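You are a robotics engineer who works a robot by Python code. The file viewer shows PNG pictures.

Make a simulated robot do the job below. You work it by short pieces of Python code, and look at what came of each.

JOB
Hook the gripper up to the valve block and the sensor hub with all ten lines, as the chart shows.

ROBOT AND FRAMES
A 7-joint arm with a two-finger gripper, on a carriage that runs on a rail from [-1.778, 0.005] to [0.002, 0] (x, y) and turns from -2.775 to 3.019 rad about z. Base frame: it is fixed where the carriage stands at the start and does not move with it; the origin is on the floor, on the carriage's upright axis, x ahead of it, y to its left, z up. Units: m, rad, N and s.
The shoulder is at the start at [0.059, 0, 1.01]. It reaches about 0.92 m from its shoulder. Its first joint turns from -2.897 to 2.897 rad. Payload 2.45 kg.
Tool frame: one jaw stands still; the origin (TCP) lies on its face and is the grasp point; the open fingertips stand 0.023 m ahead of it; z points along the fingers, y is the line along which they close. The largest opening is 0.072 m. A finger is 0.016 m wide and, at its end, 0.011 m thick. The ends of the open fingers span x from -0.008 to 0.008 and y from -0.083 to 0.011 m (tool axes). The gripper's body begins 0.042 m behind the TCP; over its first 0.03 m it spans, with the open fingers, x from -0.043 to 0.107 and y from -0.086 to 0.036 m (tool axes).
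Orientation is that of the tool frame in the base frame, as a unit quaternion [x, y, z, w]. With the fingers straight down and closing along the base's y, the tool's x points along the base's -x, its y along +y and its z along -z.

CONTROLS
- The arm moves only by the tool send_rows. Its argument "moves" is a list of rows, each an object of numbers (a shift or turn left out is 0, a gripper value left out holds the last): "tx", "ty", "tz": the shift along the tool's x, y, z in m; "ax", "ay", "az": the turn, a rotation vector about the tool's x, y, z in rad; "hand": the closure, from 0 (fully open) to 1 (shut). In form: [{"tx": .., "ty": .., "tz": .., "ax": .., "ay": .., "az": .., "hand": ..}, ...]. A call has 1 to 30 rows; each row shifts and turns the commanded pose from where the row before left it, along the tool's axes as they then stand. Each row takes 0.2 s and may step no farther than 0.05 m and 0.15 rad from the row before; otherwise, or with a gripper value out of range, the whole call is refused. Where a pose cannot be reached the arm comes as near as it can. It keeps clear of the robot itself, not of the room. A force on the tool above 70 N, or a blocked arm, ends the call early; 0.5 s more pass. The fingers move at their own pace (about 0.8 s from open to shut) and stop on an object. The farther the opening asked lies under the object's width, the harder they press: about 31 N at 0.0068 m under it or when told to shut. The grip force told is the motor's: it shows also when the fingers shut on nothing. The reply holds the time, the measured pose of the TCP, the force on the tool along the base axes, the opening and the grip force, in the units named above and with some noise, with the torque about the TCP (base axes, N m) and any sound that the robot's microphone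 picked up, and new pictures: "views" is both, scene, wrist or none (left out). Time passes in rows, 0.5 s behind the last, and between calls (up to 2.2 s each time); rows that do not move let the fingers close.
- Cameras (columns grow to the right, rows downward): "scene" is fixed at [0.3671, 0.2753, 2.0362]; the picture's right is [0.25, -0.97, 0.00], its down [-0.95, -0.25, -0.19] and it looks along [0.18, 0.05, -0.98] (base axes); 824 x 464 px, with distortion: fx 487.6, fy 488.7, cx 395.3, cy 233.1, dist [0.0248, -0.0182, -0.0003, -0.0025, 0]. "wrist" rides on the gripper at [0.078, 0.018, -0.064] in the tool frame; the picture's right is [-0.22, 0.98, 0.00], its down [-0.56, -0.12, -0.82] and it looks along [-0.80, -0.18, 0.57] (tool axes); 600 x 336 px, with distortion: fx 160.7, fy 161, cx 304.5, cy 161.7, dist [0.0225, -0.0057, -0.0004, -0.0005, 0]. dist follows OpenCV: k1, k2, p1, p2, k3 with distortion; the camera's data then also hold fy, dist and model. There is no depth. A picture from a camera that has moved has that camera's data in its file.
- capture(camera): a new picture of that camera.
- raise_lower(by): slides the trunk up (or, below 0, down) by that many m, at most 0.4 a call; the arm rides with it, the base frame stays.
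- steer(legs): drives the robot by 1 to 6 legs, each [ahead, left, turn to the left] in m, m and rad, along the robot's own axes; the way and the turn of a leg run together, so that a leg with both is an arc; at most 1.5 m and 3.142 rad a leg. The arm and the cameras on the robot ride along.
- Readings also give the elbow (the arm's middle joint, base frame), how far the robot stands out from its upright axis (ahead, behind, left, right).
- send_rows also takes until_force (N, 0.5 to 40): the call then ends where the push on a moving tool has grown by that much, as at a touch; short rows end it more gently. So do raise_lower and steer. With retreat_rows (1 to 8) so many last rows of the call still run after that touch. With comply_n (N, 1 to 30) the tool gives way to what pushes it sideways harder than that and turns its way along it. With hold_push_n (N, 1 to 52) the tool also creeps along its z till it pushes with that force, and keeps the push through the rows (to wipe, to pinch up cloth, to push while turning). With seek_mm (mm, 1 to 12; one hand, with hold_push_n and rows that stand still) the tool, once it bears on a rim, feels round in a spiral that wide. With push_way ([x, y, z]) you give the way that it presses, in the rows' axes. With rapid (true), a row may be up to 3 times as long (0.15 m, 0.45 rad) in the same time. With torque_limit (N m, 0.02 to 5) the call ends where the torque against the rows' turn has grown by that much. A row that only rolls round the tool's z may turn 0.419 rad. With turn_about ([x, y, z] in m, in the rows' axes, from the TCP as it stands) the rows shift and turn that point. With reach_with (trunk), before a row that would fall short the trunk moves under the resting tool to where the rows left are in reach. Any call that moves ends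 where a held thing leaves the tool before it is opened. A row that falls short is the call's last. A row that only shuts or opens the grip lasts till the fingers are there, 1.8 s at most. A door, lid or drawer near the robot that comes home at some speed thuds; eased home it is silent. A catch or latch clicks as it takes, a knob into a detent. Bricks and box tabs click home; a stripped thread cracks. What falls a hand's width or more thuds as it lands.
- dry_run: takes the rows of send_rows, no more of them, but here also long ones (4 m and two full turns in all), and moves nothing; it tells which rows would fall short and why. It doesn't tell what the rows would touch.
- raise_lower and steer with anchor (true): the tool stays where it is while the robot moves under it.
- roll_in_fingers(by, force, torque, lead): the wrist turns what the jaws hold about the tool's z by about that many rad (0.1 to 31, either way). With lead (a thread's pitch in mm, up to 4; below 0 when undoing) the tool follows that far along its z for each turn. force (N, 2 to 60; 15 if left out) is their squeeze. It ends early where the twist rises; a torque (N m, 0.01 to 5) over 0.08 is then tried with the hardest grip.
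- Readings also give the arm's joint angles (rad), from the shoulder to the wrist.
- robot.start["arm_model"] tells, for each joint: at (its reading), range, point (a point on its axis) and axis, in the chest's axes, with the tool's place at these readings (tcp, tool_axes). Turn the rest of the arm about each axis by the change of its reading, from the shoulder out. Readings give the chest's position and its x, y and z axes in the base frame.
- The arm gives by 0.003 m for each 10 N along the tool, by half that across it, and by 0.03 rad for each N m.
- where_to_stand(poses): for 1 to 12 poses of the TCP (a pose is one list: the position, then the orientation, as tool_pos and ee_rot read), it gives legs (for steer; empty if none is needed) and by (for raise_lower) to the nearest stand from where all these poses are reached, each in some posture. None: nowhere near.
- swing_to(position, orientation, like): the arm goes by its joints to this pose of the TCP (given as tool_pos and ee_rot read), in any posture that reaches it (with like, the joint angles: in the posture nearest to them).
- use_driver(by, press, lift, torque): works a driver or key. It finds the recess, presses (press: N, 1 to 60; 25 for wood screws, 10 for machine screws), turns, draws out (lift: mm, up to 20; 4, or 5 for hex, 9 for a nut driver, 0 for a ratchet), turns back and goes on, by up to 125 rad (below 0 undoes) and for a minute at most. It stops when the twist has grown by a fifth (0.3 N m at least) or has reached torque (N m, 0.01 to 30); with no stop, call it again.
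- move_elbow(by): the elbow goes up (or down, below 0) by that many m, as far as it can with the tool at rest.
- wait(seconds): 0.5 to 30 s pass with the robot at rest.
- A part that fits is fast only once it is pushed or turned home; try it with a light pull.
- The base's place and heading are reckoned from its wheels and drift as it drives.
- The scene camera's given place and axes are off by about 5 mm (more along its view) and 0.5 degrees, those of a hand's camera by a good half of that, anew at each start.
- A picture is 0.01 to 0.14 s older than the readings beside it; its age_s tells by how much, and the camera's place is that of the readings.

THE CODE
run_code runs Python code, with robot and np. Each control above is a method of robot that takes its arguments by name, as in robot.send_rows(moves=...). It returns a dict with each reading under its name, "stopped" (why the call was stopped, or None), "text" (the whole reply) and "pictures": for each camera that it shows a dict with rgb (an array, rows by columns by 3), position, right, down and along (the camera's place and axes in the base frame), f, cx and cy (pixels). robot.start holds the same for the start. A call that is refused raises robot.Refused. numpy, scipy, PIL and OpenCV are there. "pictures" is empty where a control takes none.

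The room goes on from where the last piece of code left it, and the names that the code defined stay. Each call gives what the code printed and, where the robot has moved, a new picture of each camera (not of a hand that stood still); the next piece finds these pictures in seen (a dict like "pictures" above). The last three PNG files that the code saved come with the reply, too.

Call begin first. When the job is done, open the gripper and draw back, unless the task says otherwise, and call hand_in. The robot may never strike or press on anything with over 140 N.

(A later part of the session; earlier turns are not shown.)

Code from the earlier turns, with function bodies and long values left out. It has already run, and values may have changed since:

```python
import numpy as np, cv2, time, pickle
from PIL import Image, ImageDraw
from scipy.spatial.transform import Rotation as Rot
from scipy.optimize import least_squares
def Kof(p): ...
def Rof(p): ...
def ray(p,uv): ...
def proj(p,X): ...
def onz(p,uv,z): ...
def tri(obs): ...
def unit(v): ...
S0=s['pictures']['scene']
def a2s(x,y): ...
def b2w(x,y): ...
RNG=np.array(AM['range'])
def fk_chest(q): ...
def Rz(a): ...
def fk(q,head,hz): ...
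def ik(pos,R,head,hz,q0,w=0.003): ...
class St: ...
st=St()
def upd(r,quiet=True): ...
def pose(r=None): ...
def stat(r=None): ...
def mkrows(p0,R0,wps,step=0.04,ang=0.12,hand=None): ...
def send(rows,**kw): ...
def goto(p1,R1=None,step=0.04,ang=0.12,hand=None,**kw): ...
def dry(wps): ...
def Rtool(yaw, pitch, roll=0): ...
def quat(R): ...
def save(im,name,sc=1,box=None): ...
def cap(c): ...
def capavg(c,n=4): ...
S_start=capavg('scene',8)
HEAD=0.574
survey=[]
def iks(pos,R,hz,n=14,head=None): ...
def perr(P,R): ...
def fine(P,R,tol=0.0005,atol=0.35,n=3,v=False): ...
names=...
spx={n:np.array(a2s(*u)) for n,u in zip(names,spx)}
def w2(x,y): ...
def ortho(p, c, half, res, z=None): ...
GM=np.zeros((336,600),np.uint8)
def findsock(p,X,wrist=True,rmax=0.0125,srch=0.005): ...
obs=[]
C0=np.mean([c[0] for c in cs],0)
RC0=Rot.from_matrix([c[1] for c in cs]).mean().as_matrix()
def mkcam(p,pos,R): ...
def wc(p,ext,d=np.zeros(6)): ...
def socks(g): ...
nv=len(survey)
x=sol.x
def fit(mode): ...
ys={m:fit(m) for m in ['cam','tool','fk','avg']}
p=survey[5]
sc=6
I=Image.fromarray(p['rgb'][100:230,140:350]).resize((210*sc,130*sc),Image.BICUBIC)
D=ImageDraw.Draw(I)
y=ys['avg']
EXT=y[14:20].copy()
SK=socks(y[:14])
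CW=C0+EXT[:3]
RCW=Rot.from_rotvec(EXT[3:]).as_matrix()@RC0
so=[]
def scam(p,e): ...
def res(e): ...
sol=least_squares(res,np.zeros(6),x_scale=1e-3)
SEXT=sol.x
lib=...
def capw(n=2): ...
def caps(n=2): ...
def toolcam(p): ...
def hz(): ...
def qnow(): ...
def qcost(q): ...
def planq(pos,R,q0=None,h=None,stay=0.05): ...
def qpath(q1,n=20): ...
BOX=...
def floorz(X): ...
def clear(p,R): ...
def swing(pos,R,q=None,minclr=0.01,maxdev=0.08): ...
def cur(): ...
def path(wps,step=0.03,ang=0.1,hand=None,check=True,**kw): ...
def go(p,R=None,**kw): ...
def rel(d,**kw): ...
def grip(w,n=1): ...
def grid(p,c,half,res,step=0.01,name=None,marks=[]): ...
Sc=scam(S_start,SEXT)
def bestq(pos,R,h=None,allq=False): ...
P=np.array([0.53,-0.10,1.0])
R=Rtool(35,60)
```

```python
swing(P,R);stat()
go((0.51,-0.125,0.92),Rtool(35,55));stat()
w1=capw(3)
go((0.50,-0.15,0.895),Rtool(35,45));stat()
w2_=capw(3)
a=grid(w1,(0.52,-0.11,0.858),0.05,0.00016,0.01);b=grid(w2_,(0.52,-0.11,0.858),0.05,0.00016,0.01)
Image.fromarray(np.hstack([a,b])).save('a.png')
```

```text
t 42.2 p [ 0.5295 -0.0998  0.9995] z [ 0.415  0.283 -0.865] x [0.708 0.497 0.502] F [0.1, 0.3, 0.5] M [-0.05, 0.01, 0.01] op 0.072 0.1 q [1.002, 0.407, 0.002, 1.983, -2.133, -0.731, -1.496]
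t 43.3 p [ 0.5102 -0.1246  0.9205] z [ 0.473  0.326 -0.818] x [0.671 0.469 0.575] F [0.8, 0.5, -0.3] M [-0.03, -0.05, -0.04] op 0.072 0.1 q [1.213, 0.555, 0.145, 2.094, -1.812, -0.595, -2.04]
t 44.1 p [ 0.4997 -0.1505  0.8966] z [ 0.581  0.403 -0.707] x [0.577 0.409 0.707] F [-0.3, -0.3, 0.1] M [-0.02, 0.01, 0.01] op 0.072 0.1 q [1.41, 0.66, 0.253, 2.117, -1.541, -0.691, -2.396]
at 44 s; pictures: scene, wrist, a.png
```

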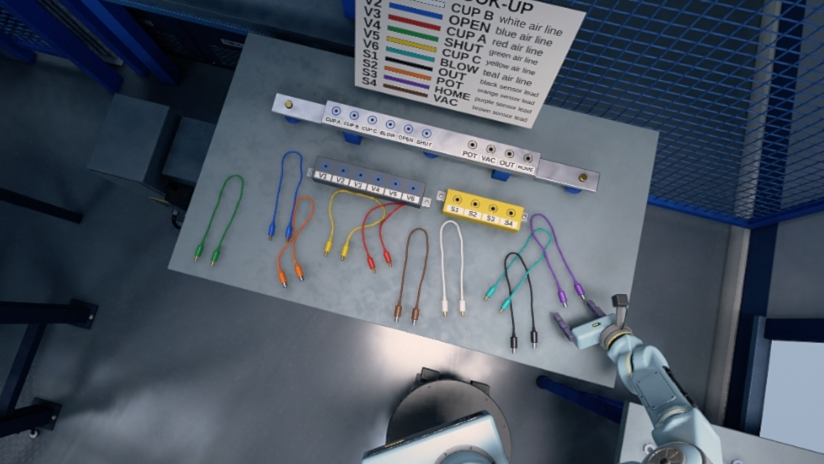

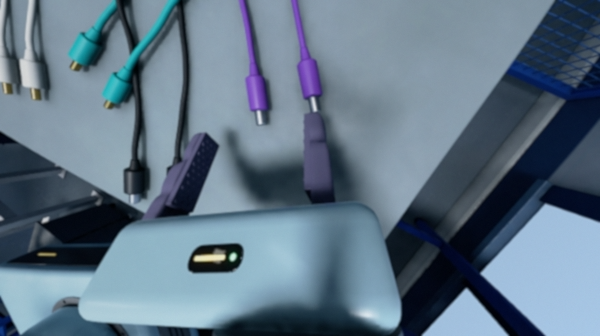

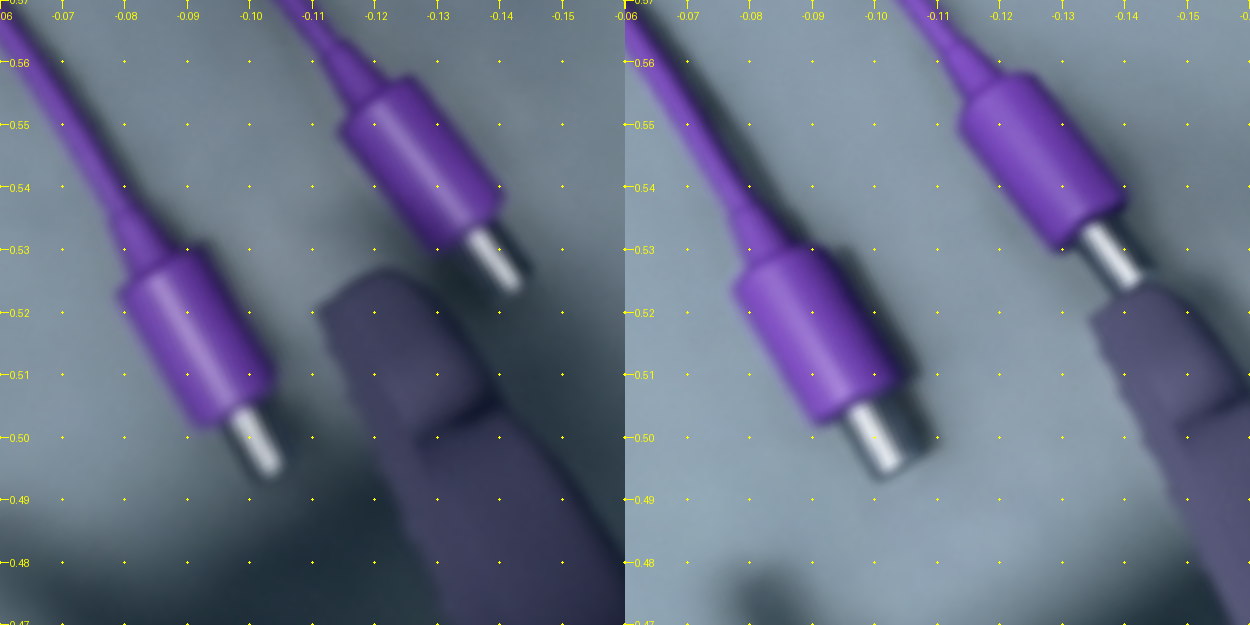

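```python
lib = r'''
from scipy.ndimage import map_coordinates
from scipy.optimize import minimize
from scipy.spatial import ConvexHull
TAB=0.850
DIM={'s':dict(r=0.008,L=0.025,rp=0.004,Lp=0.012),'a':dict(r=0.007,L=0.025,rp=0.003,Lp=0.012)}
def cylpts(a,b,r,n=20):
    d=unit(b-a);e=unit(np.cross(d,[.13,.21,.97]));f=np.cross(d,e);t=np.linspace(0,2*np.pi,n,endpoint=False)
    ring=r*(np.cos(t)[:,None]*e+np.sin(t)[:,None]*f);return np.r_[a+ring,b+ring]
def hull(p,X):
    u=proj(p,X);return u[ConvexHull(u).vertices]
def outline(p,c,d,k):
    # c body centre, d unit vector toward the tip
    m=DIM[k];s=c+d*m['L']/2
    return hull(p,cylpts(c-d*m['L']/2,s,m['r'])),hull(p,cylpts(s,s+d*m['Lp'],m['rp']))
def edgescore(p,lab,c,d,k,mask=None,off=1.2):
    h,_=outline(p,c,d,k);h=np.r_[h,h[:1]];sg=np.linalg.norm(np.diff(h,axis=0),axis=1);cs=np.r_[0,np.cumsum(sg)]
    t=np.linspace(0,cs[-1],80,endpoint=False)
    P=np.c_[np.interp(t,cs,h[:,0]),np.interp(t,cs,h[:,1])]
    T=np.roll(P,-1,0)-np.roll(P,1,0);N=np.c_[T[:,1],-T[:,0]];N/=np.linalg.norm(N,axis=1)[:,None]+1e-9
    sm=lambda Q:np.stack([map_coordinates(lab[...,j],[Q[:,1],Q[:,0]],order=1,mode='nearest') for j in range(lab.shape[2])],-1)
    w=np.ones(len(P)) if mask is None else 1.-map_coordinates(mask.astype(float),[P[:,1],P[:,0]],order=1,mode='nearest')
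    return float((np.clip((sm(P-N*off)-sm(P+N*off))[:,0],-.3,1)*w).sum()/max(w.sum(),1))
def colmap(p,col):
    im=p['rgb'].astype(np.float32)+6
    if col=='black': return np.clip(1.3-im.mean(2)/70,0,1)[...,None]
    if col=='white': return np.clip((im[...,0]/im[...,2]-0.8)/0.2,0,1)[...,None]*.5+np.clip(im[...,0]/255,0,1)[...,None]*.8
    n=im/im.sum(2,keepdims=True);R,G,B=n[...,0],n[...,1],n[...,2]
    v={'purple':(R+B-2*G)/0.5,'red':(R-.3)/.35,'orange':(R-B+.08)/.5,'brown':(R-B+.08)/.3,'yellow':(.38-B)/.25,'green':(G-.34)/.18,'blue':(B-.39)/.25,'teal':(.28-R)/.17}[col]
    return np.clip(v,0,1)[...,None]
def kind(col): return 's' if col in('purple','black','orange','brown') else 'a'
def udir(yaw): return np.array([np.cos(np.radians(yaw)),np.sin(np.radians(yaw)),0])
def fitplug(ps,col,xy,yaw,srch=0.004):
    k=kind(col);z=TAB+DIM[k]['r'];labs=[colmap(p,col) for p in ps]
    f=lambda v,off=1.2:-sum(edgescore(p,l,np.array([v[0]/1e3,v[1]/1e3,z]),-udir(v[2]*3),k,GM if p['rgb'].shape[1]==600 else None,off) for p,l in zip(ps,labs))
    g=np.arange(-srch,srch+1e-6,0.002)*1e3
    v0=min(([xy[0]*1e3+a,xy[1]*1e3+b,yaw/3+c] for a in g for b in g for c in(-3,0,3)),key=lambda v:f(v,2))
    r=minimize(f,v0,method='Nelder-Mead',options=dict(xatol=.03,initial_simplex=np.array(v0)+np.r_[np.zeros((1,3)),np.eye(3)]))
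    return np.array([r.x[0]/1e3,r.x[1]/1e3,z]),r.x[2]*3,-r.fun/len(ps)
def overlay(p,polys,cen=None,half=45,sc=5,pts=[]):
    if cen is None: cen=np.mean(polys[0],0)
    x0,y0=int(cen[0]-half),int(cen[1]-half)
    I=Image.fromarray(p['rgb']).crop((x0,y0,x0+2*half,y0+2*half)).resize((2*half*sc,2*half*sc),Image.BICUBIC);D=ImageDraw.Draw(I)
    for h in polys:
        u=(np.r_[h,h[:1]]-[x0,y0]+.5)*sc;D.line([tuple(a) for a in u],fill=(255,255,0))
    for q in pts:
        u,v=(np.array(q)-[x0,y0]+.5)*sc;D.line([(u-4,v),(u+4,v)],fill='red');D.line([(u,v-4),(u,v+4)],fill='red')
    return np.array(I)
def show(ims,name='a.png'):
    H=max(i.shape[0] for i in ims)
    Image.fromarray(np.hstack([np.pad(i,((0,H-i.shape[0]),(0,2),(0,0))) for i in ims])).save(name)
def grasp_pose(c,yaw,k,th=20,gap=0.0025,along=0.002,clr=0.0005):
    R=Rtool(yaw,90+th);t=np.radians(th);low=0.023*np.cos(t)+0.008*np.sin(t);r=DIM[k]['r']
    h=low+clr
    P=np.array([c[0],c[1],TAB+h])+udir(yaw)*((h-r)*np.tan(t)+along)+R[:,1]*(r+gap)
    return P,R
'''
open('lib4.py','w').write(lib); exec(lib)
ims=[]
for xy,yw in [((0.516,-0.091),30),((0.544,-0.127),36)]:
    for ps in ([w1],[w2_],[Sc]):
        c,yaw,sc_=fitplug(ps,'purple',xy,yw);print(c,round(yaw,1),round(sc_,2))
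        if xy[0]<.52: ims.append(overlay(ps[0],outline(ps[0],c,-udir(yaw),'s'),half=35 if ps[0] is not Sc else 14,sc=6 if ps[0] is not Sc else 15))
c,yaw,_=fitplug([w1,w2_],'purple',(0.516,-0.091),30)
Pg,Rg=grasp_pose(c,yaw,'s');print(Pg,yaw)
rel([0,0,0.06],hand=1-0.028/0.072)
Ppre=Pg-Rg[:,2]*0.05
print(bestq(Ppre,Rg,allq=True))
go(Ppre,Rg);stat()
w=capw();ims.append(overlay(w,outline(w,c,-udir(yaw),'s'),half=35,sc=6))
show(ims)
```

```text
[ 0.5162 -0.0916  0.858 ] 30.8 0.46
[ 0.5167 -0.0911  0.858 ] 32.2 0.47
[ 0.5177 -0.091   0.858 ] 30.5 0.45
[ 0.5435 -0.1274  0.858 ] 36.6 0.46
[ 0.5441 -0.1267  0.858 ] 38.7 0.45
[ 0.545  -0.1265  0.858 ] 39.4 0.47
[ 0.5288 -0.0961  0.8748] 31.22864640362281
[(0.4186806529305255, array([ 0.2698,  0.8436, -0.7462,  1.6313, -2.4776, -1.2859, -0.6775]))]
t 47.7 p [ 0.5445 -0.0861  0.9233] z [-0.292 -0.177 -0.94 ] x [ 0.805  0.485 -0.342] F [0.2, 0.2, -0.5] M [-0.02, 0.02, 0.01] op 0.0285 0.0 q [0.321, 0.813, -0.656, 1.625, -2.557, -1.274, -0.613]
at 48 s; pictures: scene, wrist, a.png
```

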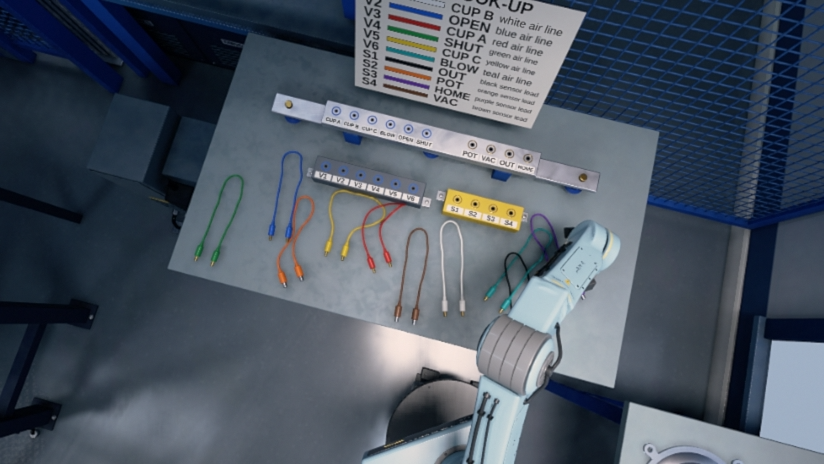

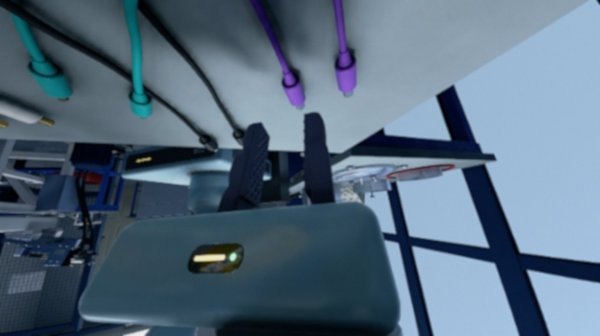

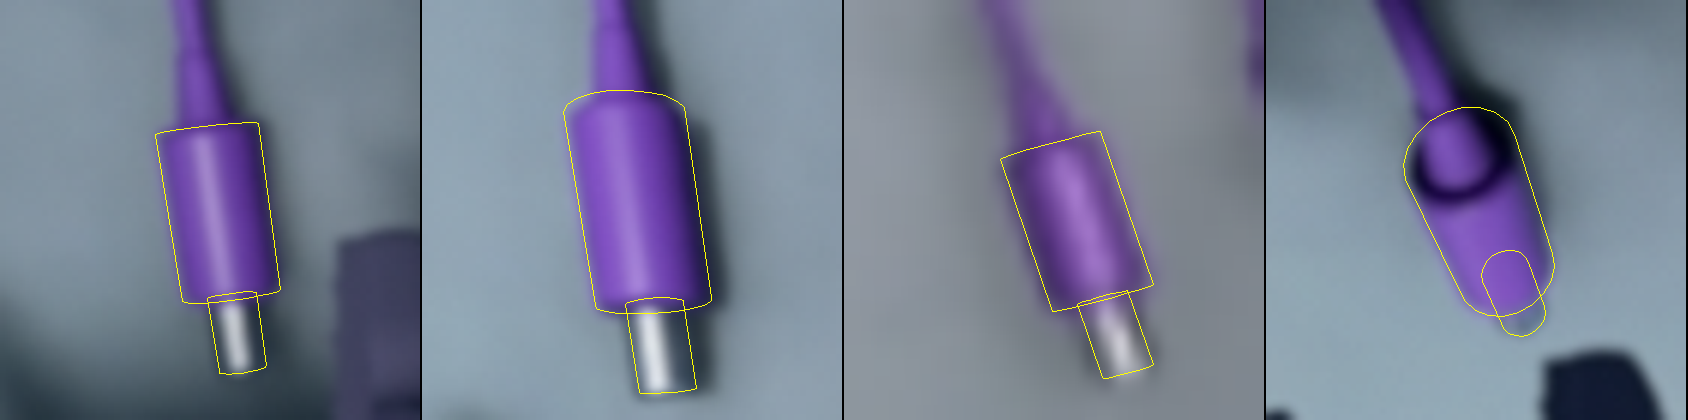

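```python
DIM['s']['r']=0.0075
Pg,Rg=grasp_pose(c,yaw,'s')
go(Pg+[0,0,0.006],Rg,step=0.015);stat()
r=go(Pg-[0,0,0.004],Rg,step=0.001,until_force=3);stat();print(r['text'][:200])
r=upd(robot.wait(seconds=0.6));stat();print(r.get('mean force'))
w=capw();print(w['tp'])
show([overlay(w,outline(w,c,-udir(yaw),'s'),half=55,sc=6)])
```

```text
t 48.7 p [ 0.5282 -0.0953  0.8807] z [-0.29  -0.177 -0.94 ] x [ 0.806  0.485 -0.34 ] F [1.1, 0.1, 1.0] M [-0.02, 0.01, -0.01] op 0.0285 0.1 q [0.297, 0.881, -0.71, 1.705, -2.501, -1.145, -0.745]
STOPPED: stopped in row 9: the force on the tool changed by as much as was asked; the commanded pose now lies on the row's line, as far along as the tool got
t 51.1 p [ 0.5292 -0.0946  0.8742] z [-0.29  -0.177 -0.94 ] x [ 0.806  0.485 -0.34 ] F [0.0, 0.4, 0.5] M [0.05, -0.02, -0.04] op 0.0285 0.6 q [0.298, 0.892, -0.705, 1.709, -2.498, -1.129, -0.752]
t: 51.1
tool_pos: [0.5292, -0.0946, 0.8742]
ee_rot: [0.949, 0.264, -0.166, 0.047]
wrist_force: [0.0, 0.4, 0.5]
moment: [0.05, -0.02, -0.04]
opening: 0.0285
grip_force: 0.6
joint angles: [0.298, 0.892,
t 51.7 p [ 0.5292 -0.0947  0.8742] z [-0.29  -0.177 -0.94 ] x [ 0.806  0.485 -0.34 ] F [-0.1, -1.0, 0.9] M [-0.02, -0.01, -0.01] op 0.0285 0.2 q [0.298, 0.892, -0.705, 1.709, -2.498, -1.129, -0.752]
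[0.42, 0.1, 0.01]
[ 0.5287 -0.0949  0.8746]
at 52 s; pictures: scene, wrist, a.png
```

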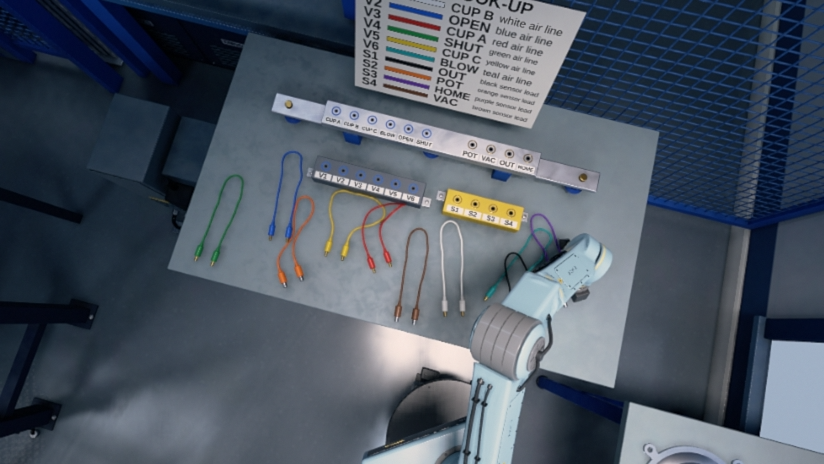

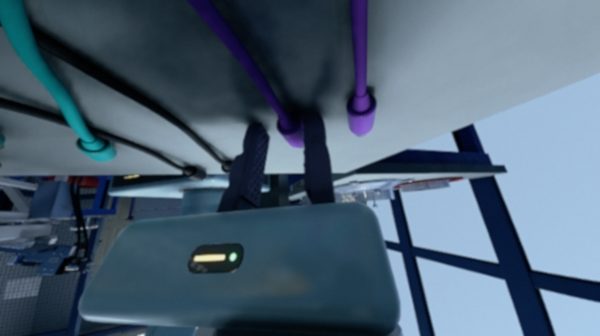

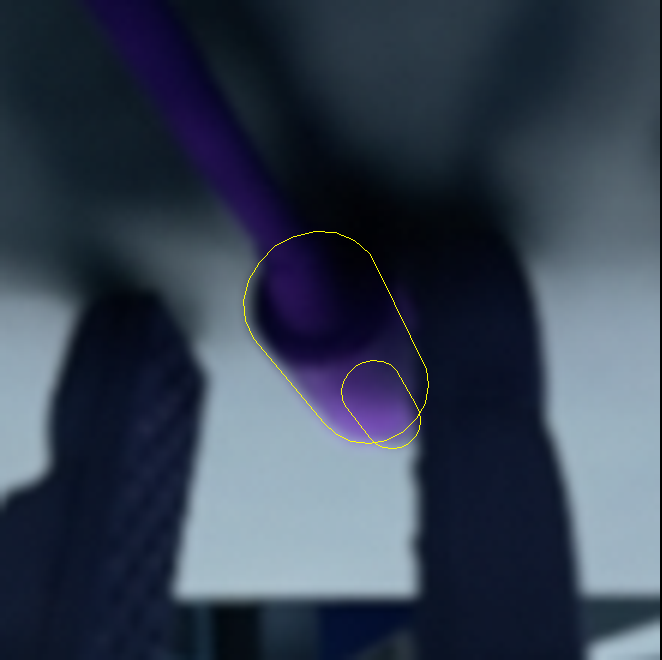

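```python
Pc,_=grasp_pose(c,yaw,'s',gap=0.0003,clr=0.0006)
go(Pc,Rg);grip(0);stat()
w=capw();ims=[overlay(w,outline(w,c,-udir(yaw),'s'),half=45,sc=6)]
ct=Rg.T@(c-Pc);ct[1]=-0.0075;dt=Rg.T@(-udir(yaw));print(ct,dt)
rel([0,0,0.05]);stat()
w=capw();tc=toolcam(w);ims.append(overlay(tc,outline(tc,ct,dt,'s'),half=45,sc=6));show(ims)
```

```text
t 53.1 p [ 0.527  -0.0949  0.875 ] z [-0.289 -0.178 -0.94 ] x [ 0.801  0.492 -0.34 ] F [0.4, 0.3, -0.4] M [0.0, 0.04, -0.01] op 0.0142 31.6 q [0.295, 0.89, -0.705, 1.716, -2.503, -1.121, -0.761]
[-0.0021 -0.0075  0.0188] [-0.9397 -0.      0.342 ]
t 54.0 p [ 0.5282 -0.0941  0.9238] z [-0.291 -0.18  -0.94 ] x [ 0.801  0.492 -0.342] F [-0.4, -0.6, 0.4] M [-0.03, 0.01, 0.01] op 0.0142 31.2 q [0.274, 0.812, -0.747, 1.693, -2.513, -1.236, -0.714]
at 54 s; pictures: scene, wrist, a.png
```

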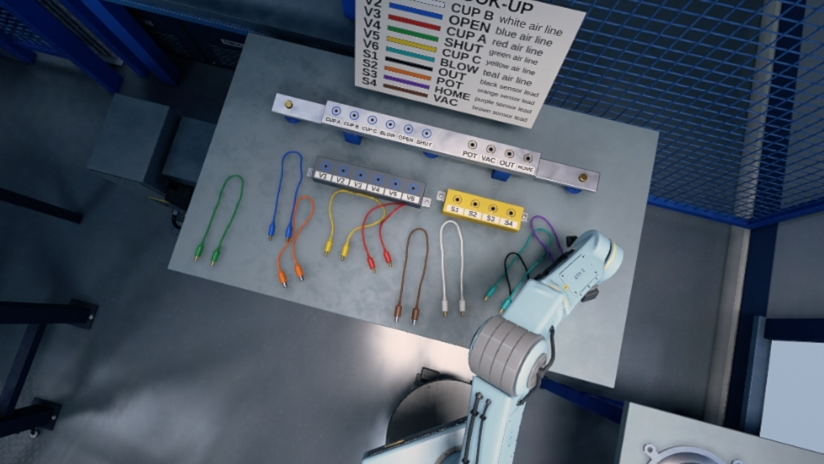

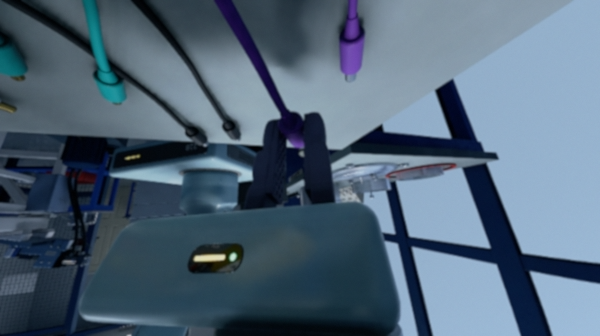

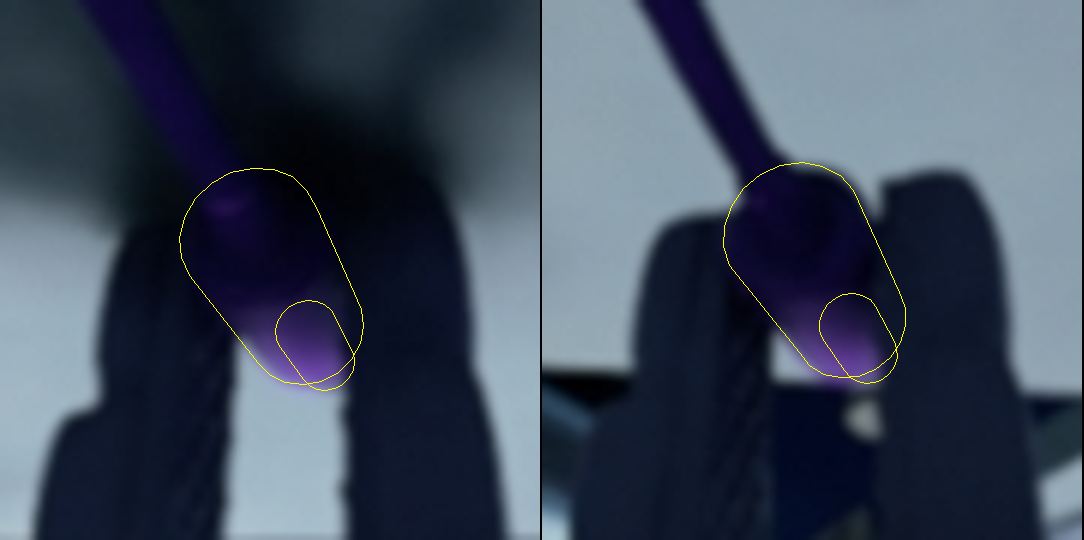

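```python
def ins_pose(name,yaw,h,ct,dt,k):
    # h: height of the pin's end over the socket face
    th=np.degrees(np.arctan2(dt[2],-dt[0]));R=Rtool(yaw,th)
    tip=ct+dt*(DIM[k]['L']/2+DIM[k]['Lp'])
    return SK[name]+[0,0,h]-R@tip,R
ct=np.array([-0.0025,-0.0072,0.0185])
Ph,Rh=ins_pose('S3',20,0.05,ct,dt,'s');print(Ph)
wps=[((0.55,-0.06,0.98),Rtool(35,90)),((0.60,0.02,1.0),Rtool(35,50)),(Ph,Rh)]
print(dry(wps+[ins_pose('S3',20,-0.015,ct,dt,'s')]))
path(wps);stat()
w=capw();tc=toolcam(w);show([overlay(tc,outline(tc,ct,dt,'s'),half=55,sc=6,pts=[proj(w,SK['S3'])])])
```

```text
[0.6648 0.1081 0.9732]
every row is in reach
t 57.8 p [0.6635 0.1067 0.975 ] z [ 0.884  0.321 -0.339] x [0.32  0.111 0.941] F [0.1, 0.6, 0.2] M [0.01, 0.02, 0.05] op 0.0142 31.0 q [0.417, 0.658, -0.161, 2.033, -0.201, -0.974, -2.573]
at 58 s; pictures: scene, wrist, a.png
```

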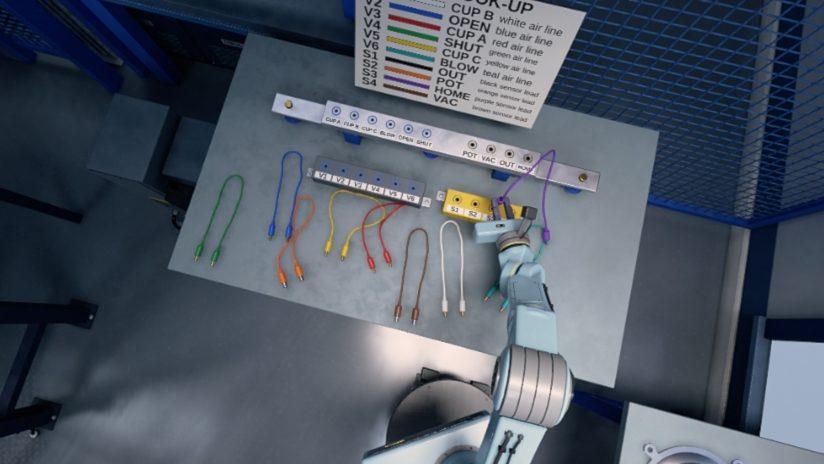

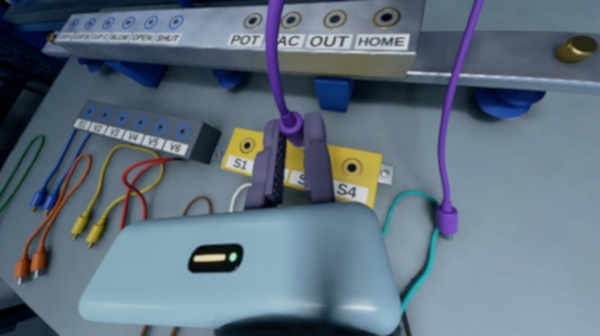

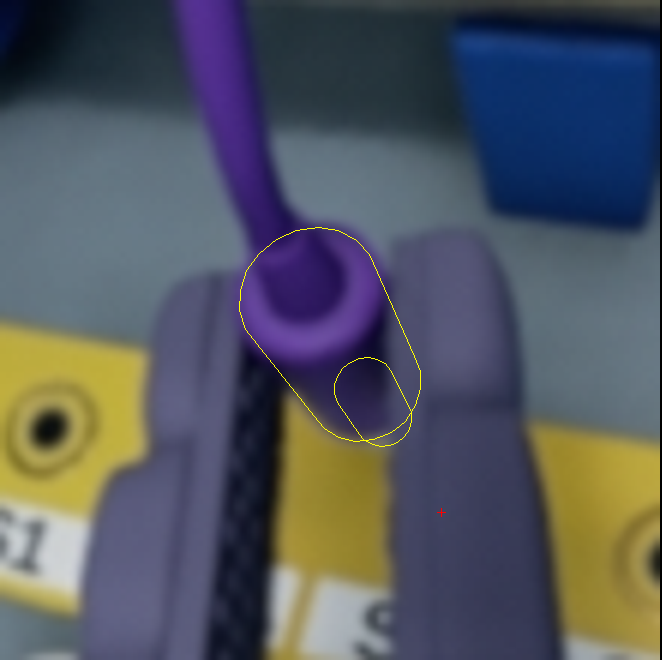

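```python
GM2=np.zeros((336,600),np.uint8)
cv2.fillPoly(GM2,[np.array([(72,336),(75,300),(122,220),(240,203),(250,160),(262,118),(280,106),(325,110),(337,198),(375,200),(405,300),(405,336)])],1)
GMo=GM.copy();GM=GM2
def voff(w,v=True,excl=()):
    # where the sockets are seen if the tool were exactly at its commanded pose
    P,R=cur();c=mkcam(w,P+R@CW,R@RCW);o=[]
    for n in names:
        d=SK[n]-c['position']
        if n in excl or np.linalg.norm(d)>0.2 or -d[2]/np.linalg.norm(d)<0.55: continue
        f=findsock(c,SK[n],srch=0.003)
        if f is not None and f[1]<0.12:o.append((n,(f[2]-SK[n])[:2]*1e3))
    if v: print('  seen:',[(n,a.round(1).tolist()) for n,a in o],'cmd-meas',((P-w['tp'])*1e3).round(1))
    return o
P4,Rh=ins_pose('S3',20,0.004,ct,dt,'s')
go(P4,Rh,step=0.012);stat()
w=capw();voff(w);tc=toolcam(w);show([overlay(tc,outline(tc,ct,dt,'s'),half=55,sc=6,pts=[proj(w,SK['S3'])])])
```

```text
t 59.2 p [0.6623 0.1079 0.9267] z [ 0.883  0.323 -0.341] x [0.323 0.111 0.94 ] F [-0.1, -0.6, -0.1] M [-0.01, 0.01, -0.01] op 0.0142 31.0 q [0.429, 0.759, -0.141, 2.037, -0.113, -1.086, -2.602]
  seen: [('S1', [1.6, -2.9]), ('S4', [1.6, -1.7])] cmd-meas [ 2.3 -0.6  0.4]
at 59 s; pictures: scene, wrist, a.png
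```

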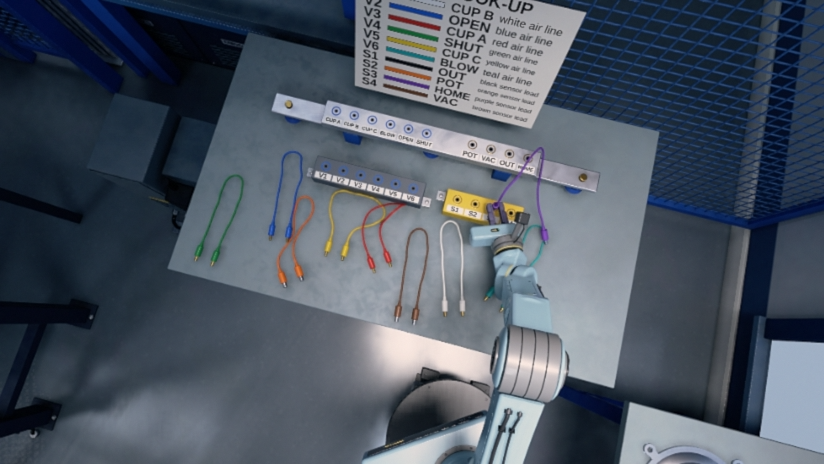

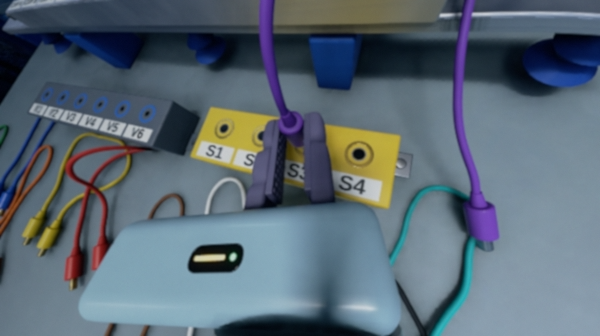

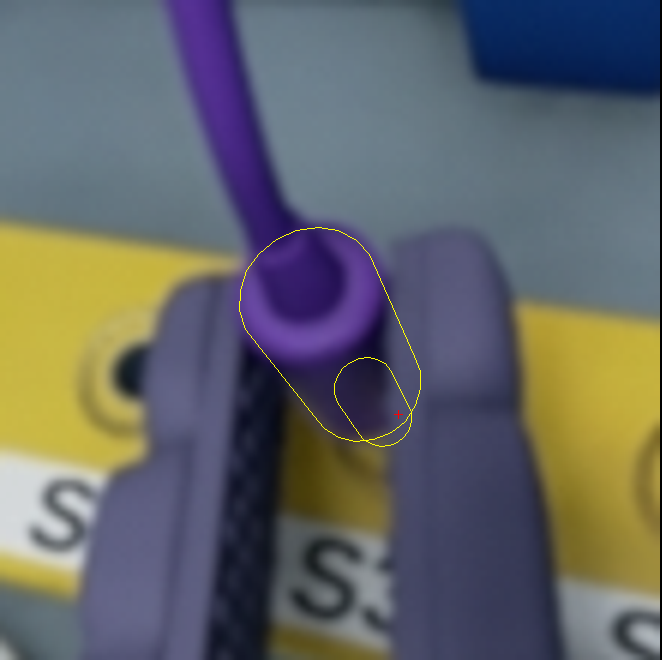

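```python
rel([0.0016,-0.0021,0]);w=capw();voff(w)
p0=w['tp']
r=upd(robot.send_rows(moves=[{}]*5,hold_push_n=15,seek_mm=4,push_way=[float(v) for v in dt]));st.cmd=None
print(r['text']);
w=capw();print('moved',(w['tp']-p0)*1e3);tc=toolcam(w);show([overlay(tc,outline(tc,ct,dt,'s'),half=55,sc=6,pts=[proj(w,SK['S3'])])])
```

```text
seen: [('S1', [1.4, -2.0]), ('S4', [1.3, -0.8])] cmd-meas [ 2.2  0.6 -0.4]
STOPPED: stopped in row 5: it sank and bears again, or is held from two sides; the commanded pose is now the measured one
  >> heard: snap
t: 63.8
tool_pos: [0.6645, 0.1066, 0.9084]
ee_rot: [0.796, 0.135, 0.579, -0.115]
wrist_force: [-2.5, 0.2, 1.7]
mean force: [-0.68, 0.31, 6.12]
moment: [-0.02, 0.02, -0.02]
opening: 0.0142
grip_force: 30.4
joint angles: [0.456, 0.815, -0.122, 2.032, -0.079, -1.19, -2.578]
elbow: [0.371, 0.0645, 1.2624]
joints allow a turn about the tool's z of: [6.283, -2.443]
the tool went since the first touch: [-0.0006, 0.001, -0.0122]
trunk travel left (down, up): [-0.494, 0.096]
robot x, y, heading: [0.0009, 0.0001, 0.572]
stands out: [0.645, 1.732, 1.186, 0.302]
chest position: [0.0005, 0.0002, 1.011]
chest axes: [[0.8395, 0.5434, 0.0002], [-0.5434, 0.8395, -0.0001], [-0.0002, 0.0, 1.0]]
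heard: snap
stopped in row 5: it sank and bears again, or is held from two sides; the commanded pose is now the measured one
moved [  0.1528   1.19   -19.0691]
at 64 s; pictures: scene, wrist, a.png
```

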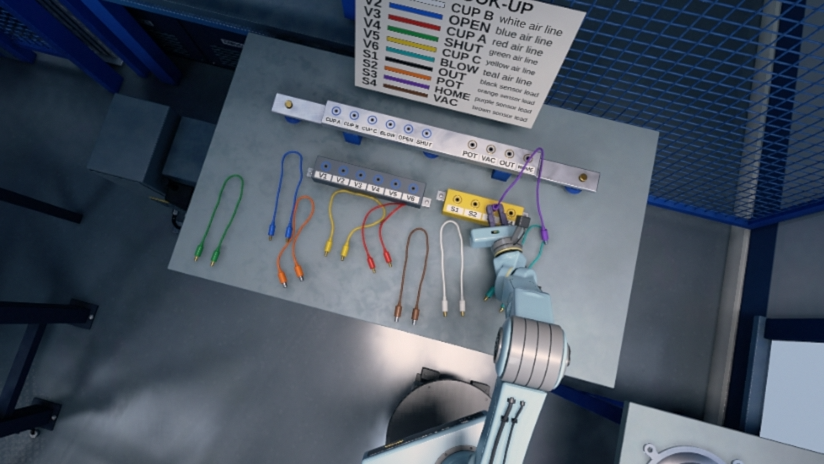

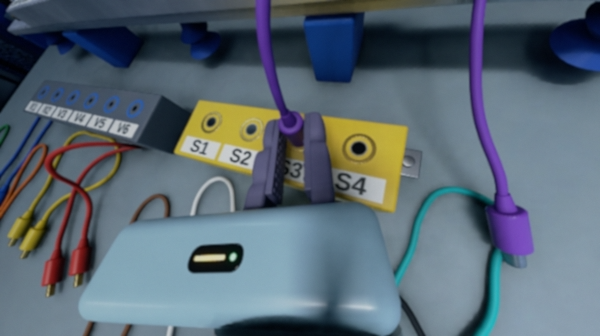

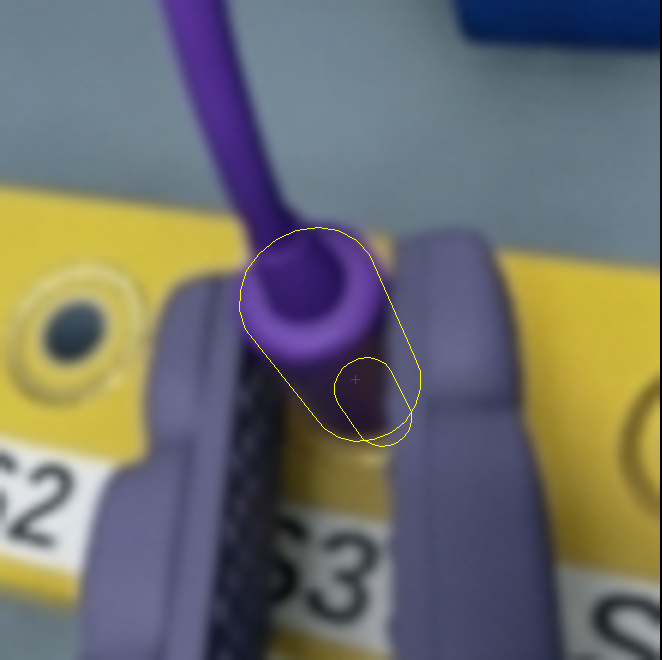

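```python
def tug():
    p0,R0=pose();r=go(p0+[0,0,0.004],R0,step=0.0007,until_force=4,check=False)
    p1,_=pose();print('  tug: rose',round((p1-p0)[2]*1e3,1),'F',r['wrist_force'],'held' if r.get('stopped') else 'NOT HELD');return bool(r.get('stopped'))
def release(back=0.05,op=0.024):
    grip(op);p,R=cur()
    path([p+R[:,1]*0.003,p+R[:,1]*0.003-R[:,2]*back],step=0.012)
tug();stat()
release();stat()
w3=capw();s3=caps()
save(s3,'a.png',4,(440,120,620,300))
```

```text
STOPPED: stopped in row 6: the force on the tool changed by as much as was asked; the commanded pose now lies on the row's line, as far along as the tool got
  tug: rose 0.0 F [-0.6, 0.0, -1.2] held
t 65.5 p [0.6645 0.1066 0.9084] z [ 0.89   0.34  -0.303] x [0.293 0.083 0.952] F [-0.6, 0.0, -1.2] M [-0.07, 0.07, -0.01] op 0.0142 30.9 q [0.454, 0.815, -0.124, 2.032, -0.079, -1.192, -2.578]
t 67.7 p [0.6205 0.0889 0.9249] z [ 0.89   0.341 -0.302] x [0.292 0.083 0.953] F [-0.6, -0.2, -0.3] M [-0.05, -0.03, 0.02] op 0.0237 0.2 q [0.483, 0.738, -0.136, 2.183, -0.079, -1.286, -2.569]
at 68 s; pictures: scene, wrist, a.png
```

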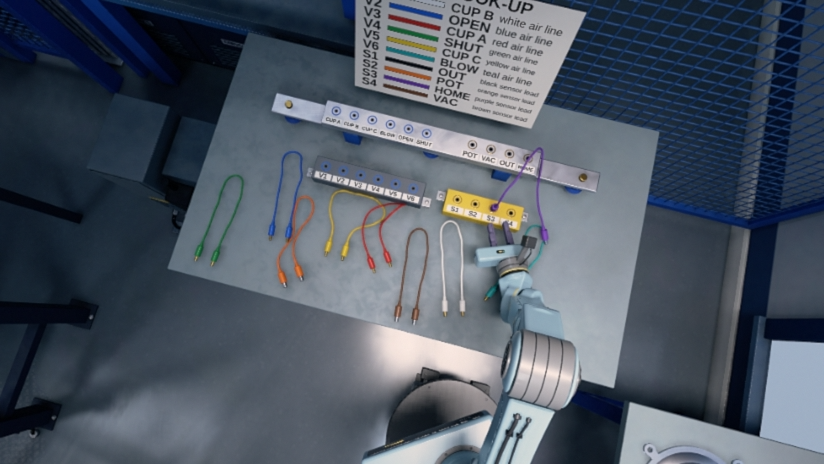

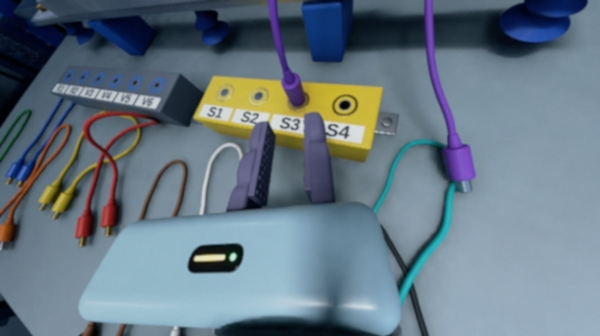

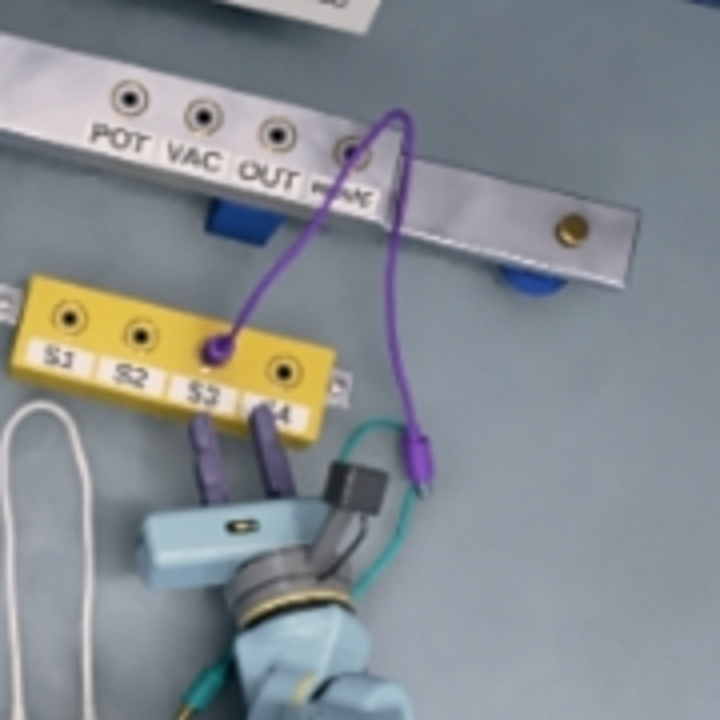

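```python
print(tri([(w3,(459,163)),(w,(511,230)),(s3,(440+419/4,120+460/4))]))
print(tri([(w3,(466,188)),(w,(517,262)),(s3,(440+425/4,120+492/4))]))
print(tri([(w3,(454,137)),(w,(503,196)),(s3,(440+413/4,120+428/4))]))
go((0.53,0.02,0.97),Rtool(5,15));stat();w4=capw()
save(w4,'a.png',2)
```

```text
(array([ 0.6516, -0.0197,  0.8643]), [array([1.2, 0.4]), array([-0.9, -0.2]), array([-0.1, -0.2])])
(array([ 0.6349, -0.0295,  0.8554]), [array([0.4, 0.5]), array([ 0.3, -0.7]), array([-0.2,  0. ])])
(array([ 0.6684, -0.0101,  0.8734]), [array([0.2, 0.5]), array([0.2, 1. ]), array([-0. , -0.4])])
t 69.3 p [0.5276 0.0197 0.9707] z [ 0.962  0.083 -0.26 ] x [0.259 0.022 0.966] F [0.7, 0.1, 0.1] M [0.01, 0.0, 0.0] op 0.0237 0.1 q [0.522, 0.553, -0.175, 2.525, 0.225, -1.496, -2.599]
at 69 s; pictures: scene, wrist, a.png
```

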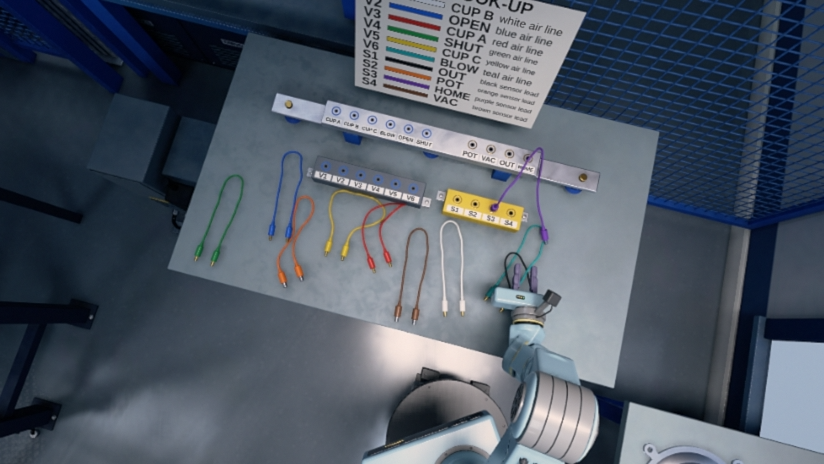

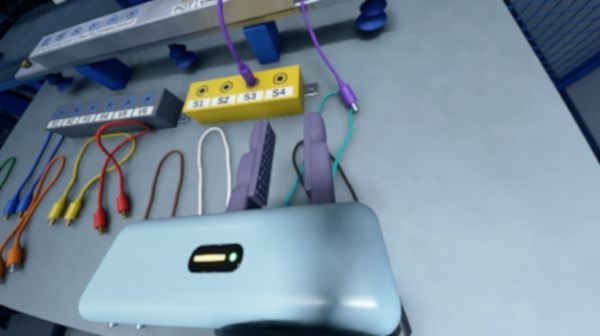

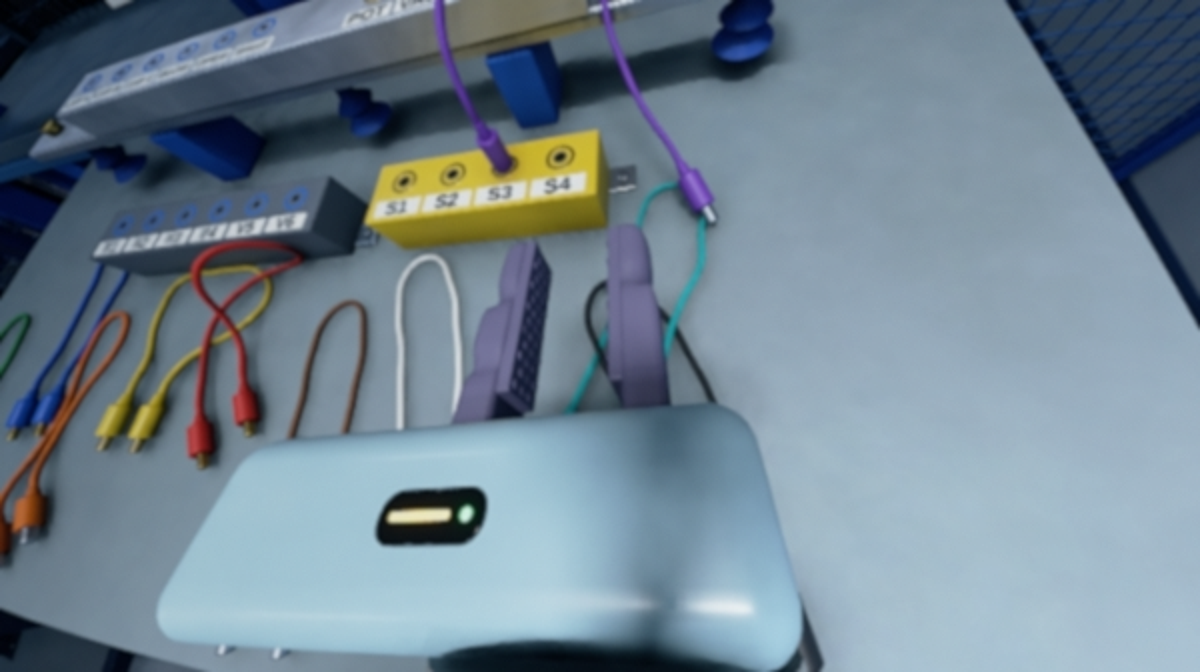

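```python
lib = r'''
def ddir(yaw,el):
    # toward the tip; yaw is the heading from tip to cord, el how far the cord end is raised
    return -(udir(yaw)*np.cos(np.radians(el))+np.array([0,0,np.sin(np.radians(el))]))
def fit3(ps,col,c0,yaw,el,srch=0.002):
    k=kind(col);labs=[colmap(p,col) for p in ps]
    f=lambda v,off=1.2:-sum(edgescore(p,l,v[:3]/1e3,ddir(v[3]*3,v[4]*3),k,GM if p['rgb'].shape[1]==600 else None,off) for p,l in zip(ps,labs))
    v=np.r_[np.array(c0)*1e3,yaw/3,el/3]
    for off,sz in [(2.5,2.5),(1.2,1),(1.2,.7)]:
        r=minimize(f,v,args=(off,),method='Nelder-Mead',options=dict(xatol=.03,fatol=1e-4,initial_simplex=v+np.r_[np.zeros((1,5)),np.eye(5)*sz],maxfev=500));v=r.x
    return v[:3]/1e3,v[3]*3,v[4]*3,-r.fun/len(ps)
def views(ps,c,d,k,name='a.png',px=330):
    ims=[]
    for p in ps:
        o=outline(p,c,d,k);ext=np.ptp(np.r_[o[0],o[1]],axis=0).max();half=int(max(14,ext*0.95));ims.append(np.array(Image.fromarray(overlay(p,o,cen=np.r_[o[0],o[1]].mean(0),half=half,sc=int(np.ceil(px/2/half)))).resize((px,px),Image.LANCZOS)))
    if name: show(ims,name)
    return ims
def grasp3(c,yaw,el,k,th=20,gap=0.003,along=0.002,depth=0.017):
    R=Rtool(yaw,90+th-el);d=ddir(yaw,el);r=DIM[k]['r']
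    g=c-d*along
    return g-R[:,2]*depth+R[:,1]*(r+gap),R
def tipz(P,R): return (np.array([[x,y,.023] for x in(-.008,.008) for y in(-.035,.011)])@R.T+P)[:,2].min()
'''
open('lib5.py','w').write(lib); exec(lib)
go((0.60,-0.07,0.93),Rtool(30,50));stat();w5=capw();s5=caps()
ps=[w3,w4,w5,s5]
c,yaw,el,sc_=fit3(ps,'purple',(0.6516,-0.0197,0.8643),30,25);print(c,yaw,el,sc_)
views(ps,c,ddir(yaw,el),'s')
for th in (20,10):
    Pg,Rg=grasp3(c,yaw,el,'s',th);print(Pg,tipz(Pg,Rg),(BOX[:8]@Rg.T+Pg).round(3).tolist(),bestq(Pg,Rg))
```

```text
t 71.3 p [ 0.5971 -0.0702  0.927 ] z [ 0.559  0.324 -0.763] x [0.659 0.385 0.646] F [0.8, -0.5, 0.7] M [-0.01, -0.01, 0.01] op 0.0237 0.0 q [0.719, 0.637, -0.272, 1.95, -1.405, -0.773, -1.986]
[ 0.6519 -0.0179  0.8654] 32.27043233765059 30.055728870059543 0.49844418577849864
[ 0.6565 -0.0274  0.8832] 0.8591297650650983 [[0.569, 0.019, 0.917], [0.564, 0.016, 0.947], [0.634, -0.084, 0.917], [0.629, -0.087, 0.947], [0.693, 0.098, 0.943], [0.689, 0.095, 0.973], [0.759, -0.006, 0.943], [0.754, -0.008, 0.973]] (0.14166074191016081, array([ 0.5507,  0.838 , -0.2542,  1.5108, -2.4577, -0.8436, -0.8154]))
[ 0.654  -0.029   0.8824] 0.858054814297022 [[0.562, 0.014, 0.907], [0.553, 0.009, 0.935], [0.627, -0.089, 0.907], [0.618, -0.094, 0.935], [0.681, 0.09, 0.959], [0.672, 0.084, 0.987], [0.746, -0.013, 0.959], [0.737, -0.019, 0.987]] (0.02091496217737112, array([ 0.7199,  0.7889, -0.0375,  1.6252, -2.4511, -0.6078, -1.0158]))
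at 71 s; pictures: scene, wrist, a.png
```

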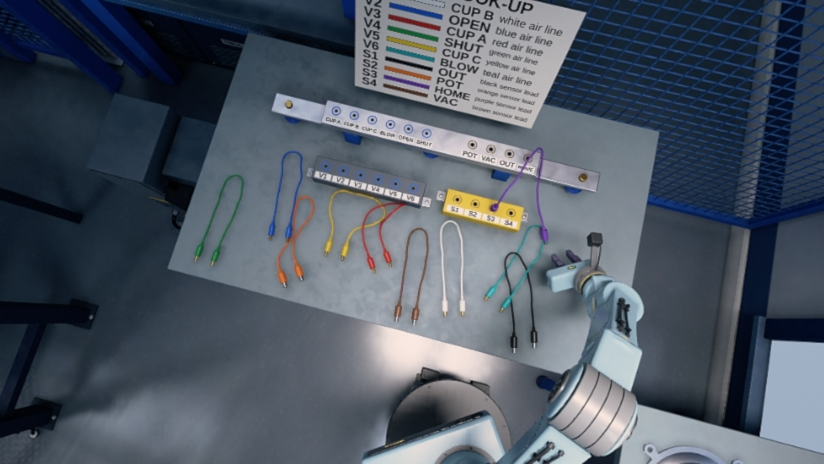

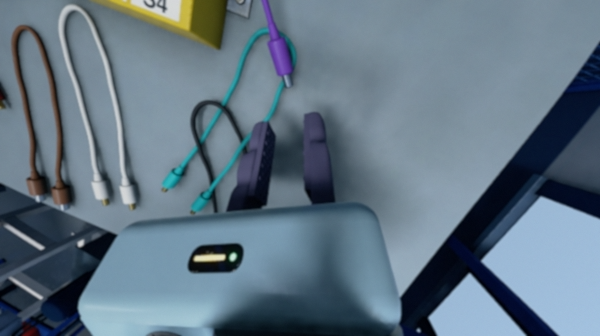

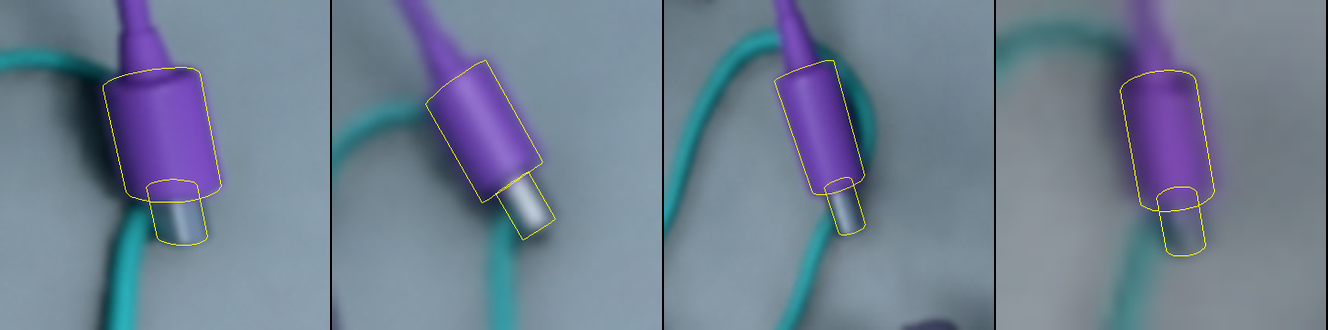

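```python
def pick3(c,yaw,el,col,th=20,depth=0.0165,op=0.028,back=0.04,along=0.002,pre=[],uf=5):
    k=kind(col);Pg,Rg=grasp3(c,yaw,el,k,th,depth=depth,along=along)
    path(pre+[(Pg-Rg[:,2]*back,Rg)],hand=1-op/0.072)
    w=capw();return w,Pg,Rg
def lookfix(w,c,yaw,el,col):
    # slide the plug across the line of sight to match this picture, in the commanded tool frame
    k=kind(col);P,R=cur();cam=mkcam(w,P+R@CW,R@RCW);lab=colmap(w,col);d=ddir(yaw,el)
    s=unit(c-cam['position']);e1=R[:,1];e2=unit(np.cross(s,e1))
    f=lambda v,off=1.2:-edgescore(cam,lab,c+(e1*v[0]+e2*v[1])/1e3,d,k,GM,off)
    v0=min(([a,b] for a in np.arange(-5,5.1,1.25) for b in np.arange(-5,5.1,1.25)),key=lambda v:f(v,2))
    r=minimize(f,v0,method='Nelder-Mead',options=dict(xatol=.03,initial_simplex=np.array(v0)+np.array([[0,0],[.7,0],[0,.7]])))
    c2=c+(e1*r.x[0]+e2*r.x[1])/1e3;print('  lookfix',r.x.round(1),round(-r.fun,2))
    return c2,cam
w,Pg,Rg=pick3(c,yaw,el,'purple')
c2,cam=lookfix(w,c,yaw,el,'purple');ims=views([cam],c2,ddir(yaw,el),'s',None)
Pg,Rg=grasp3(c2,yaw,el,'s',20,depth=0.0165)
r=go(Pg,Rg,step=0.008,until_force=5);stat()
w=capw();c3,cam=lookfix(w,c2,yaw,el,'purple');ims+=views([cam],c3,ddir(yaw,el),'s',None);show(ims)
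```

```text
lookfix [2.2 0.2] 0.5
t 75.1 p [ 0.6543 -0.0274  0.8802] z [ 0.148  0.092 -0.985] x [0.833 0.524 0.174] F [0.3, -1.2, 0.7] M [0.01, 0.0, -0.01] op 0.0278 0.1 q [0.37, 0.902, -0.567, 1.515, -2.101, -0.965, -1.0]
  lookfix [-3.4 -5. ] 0.1
at 75 s; pictures: scene, wrist, a.png
```

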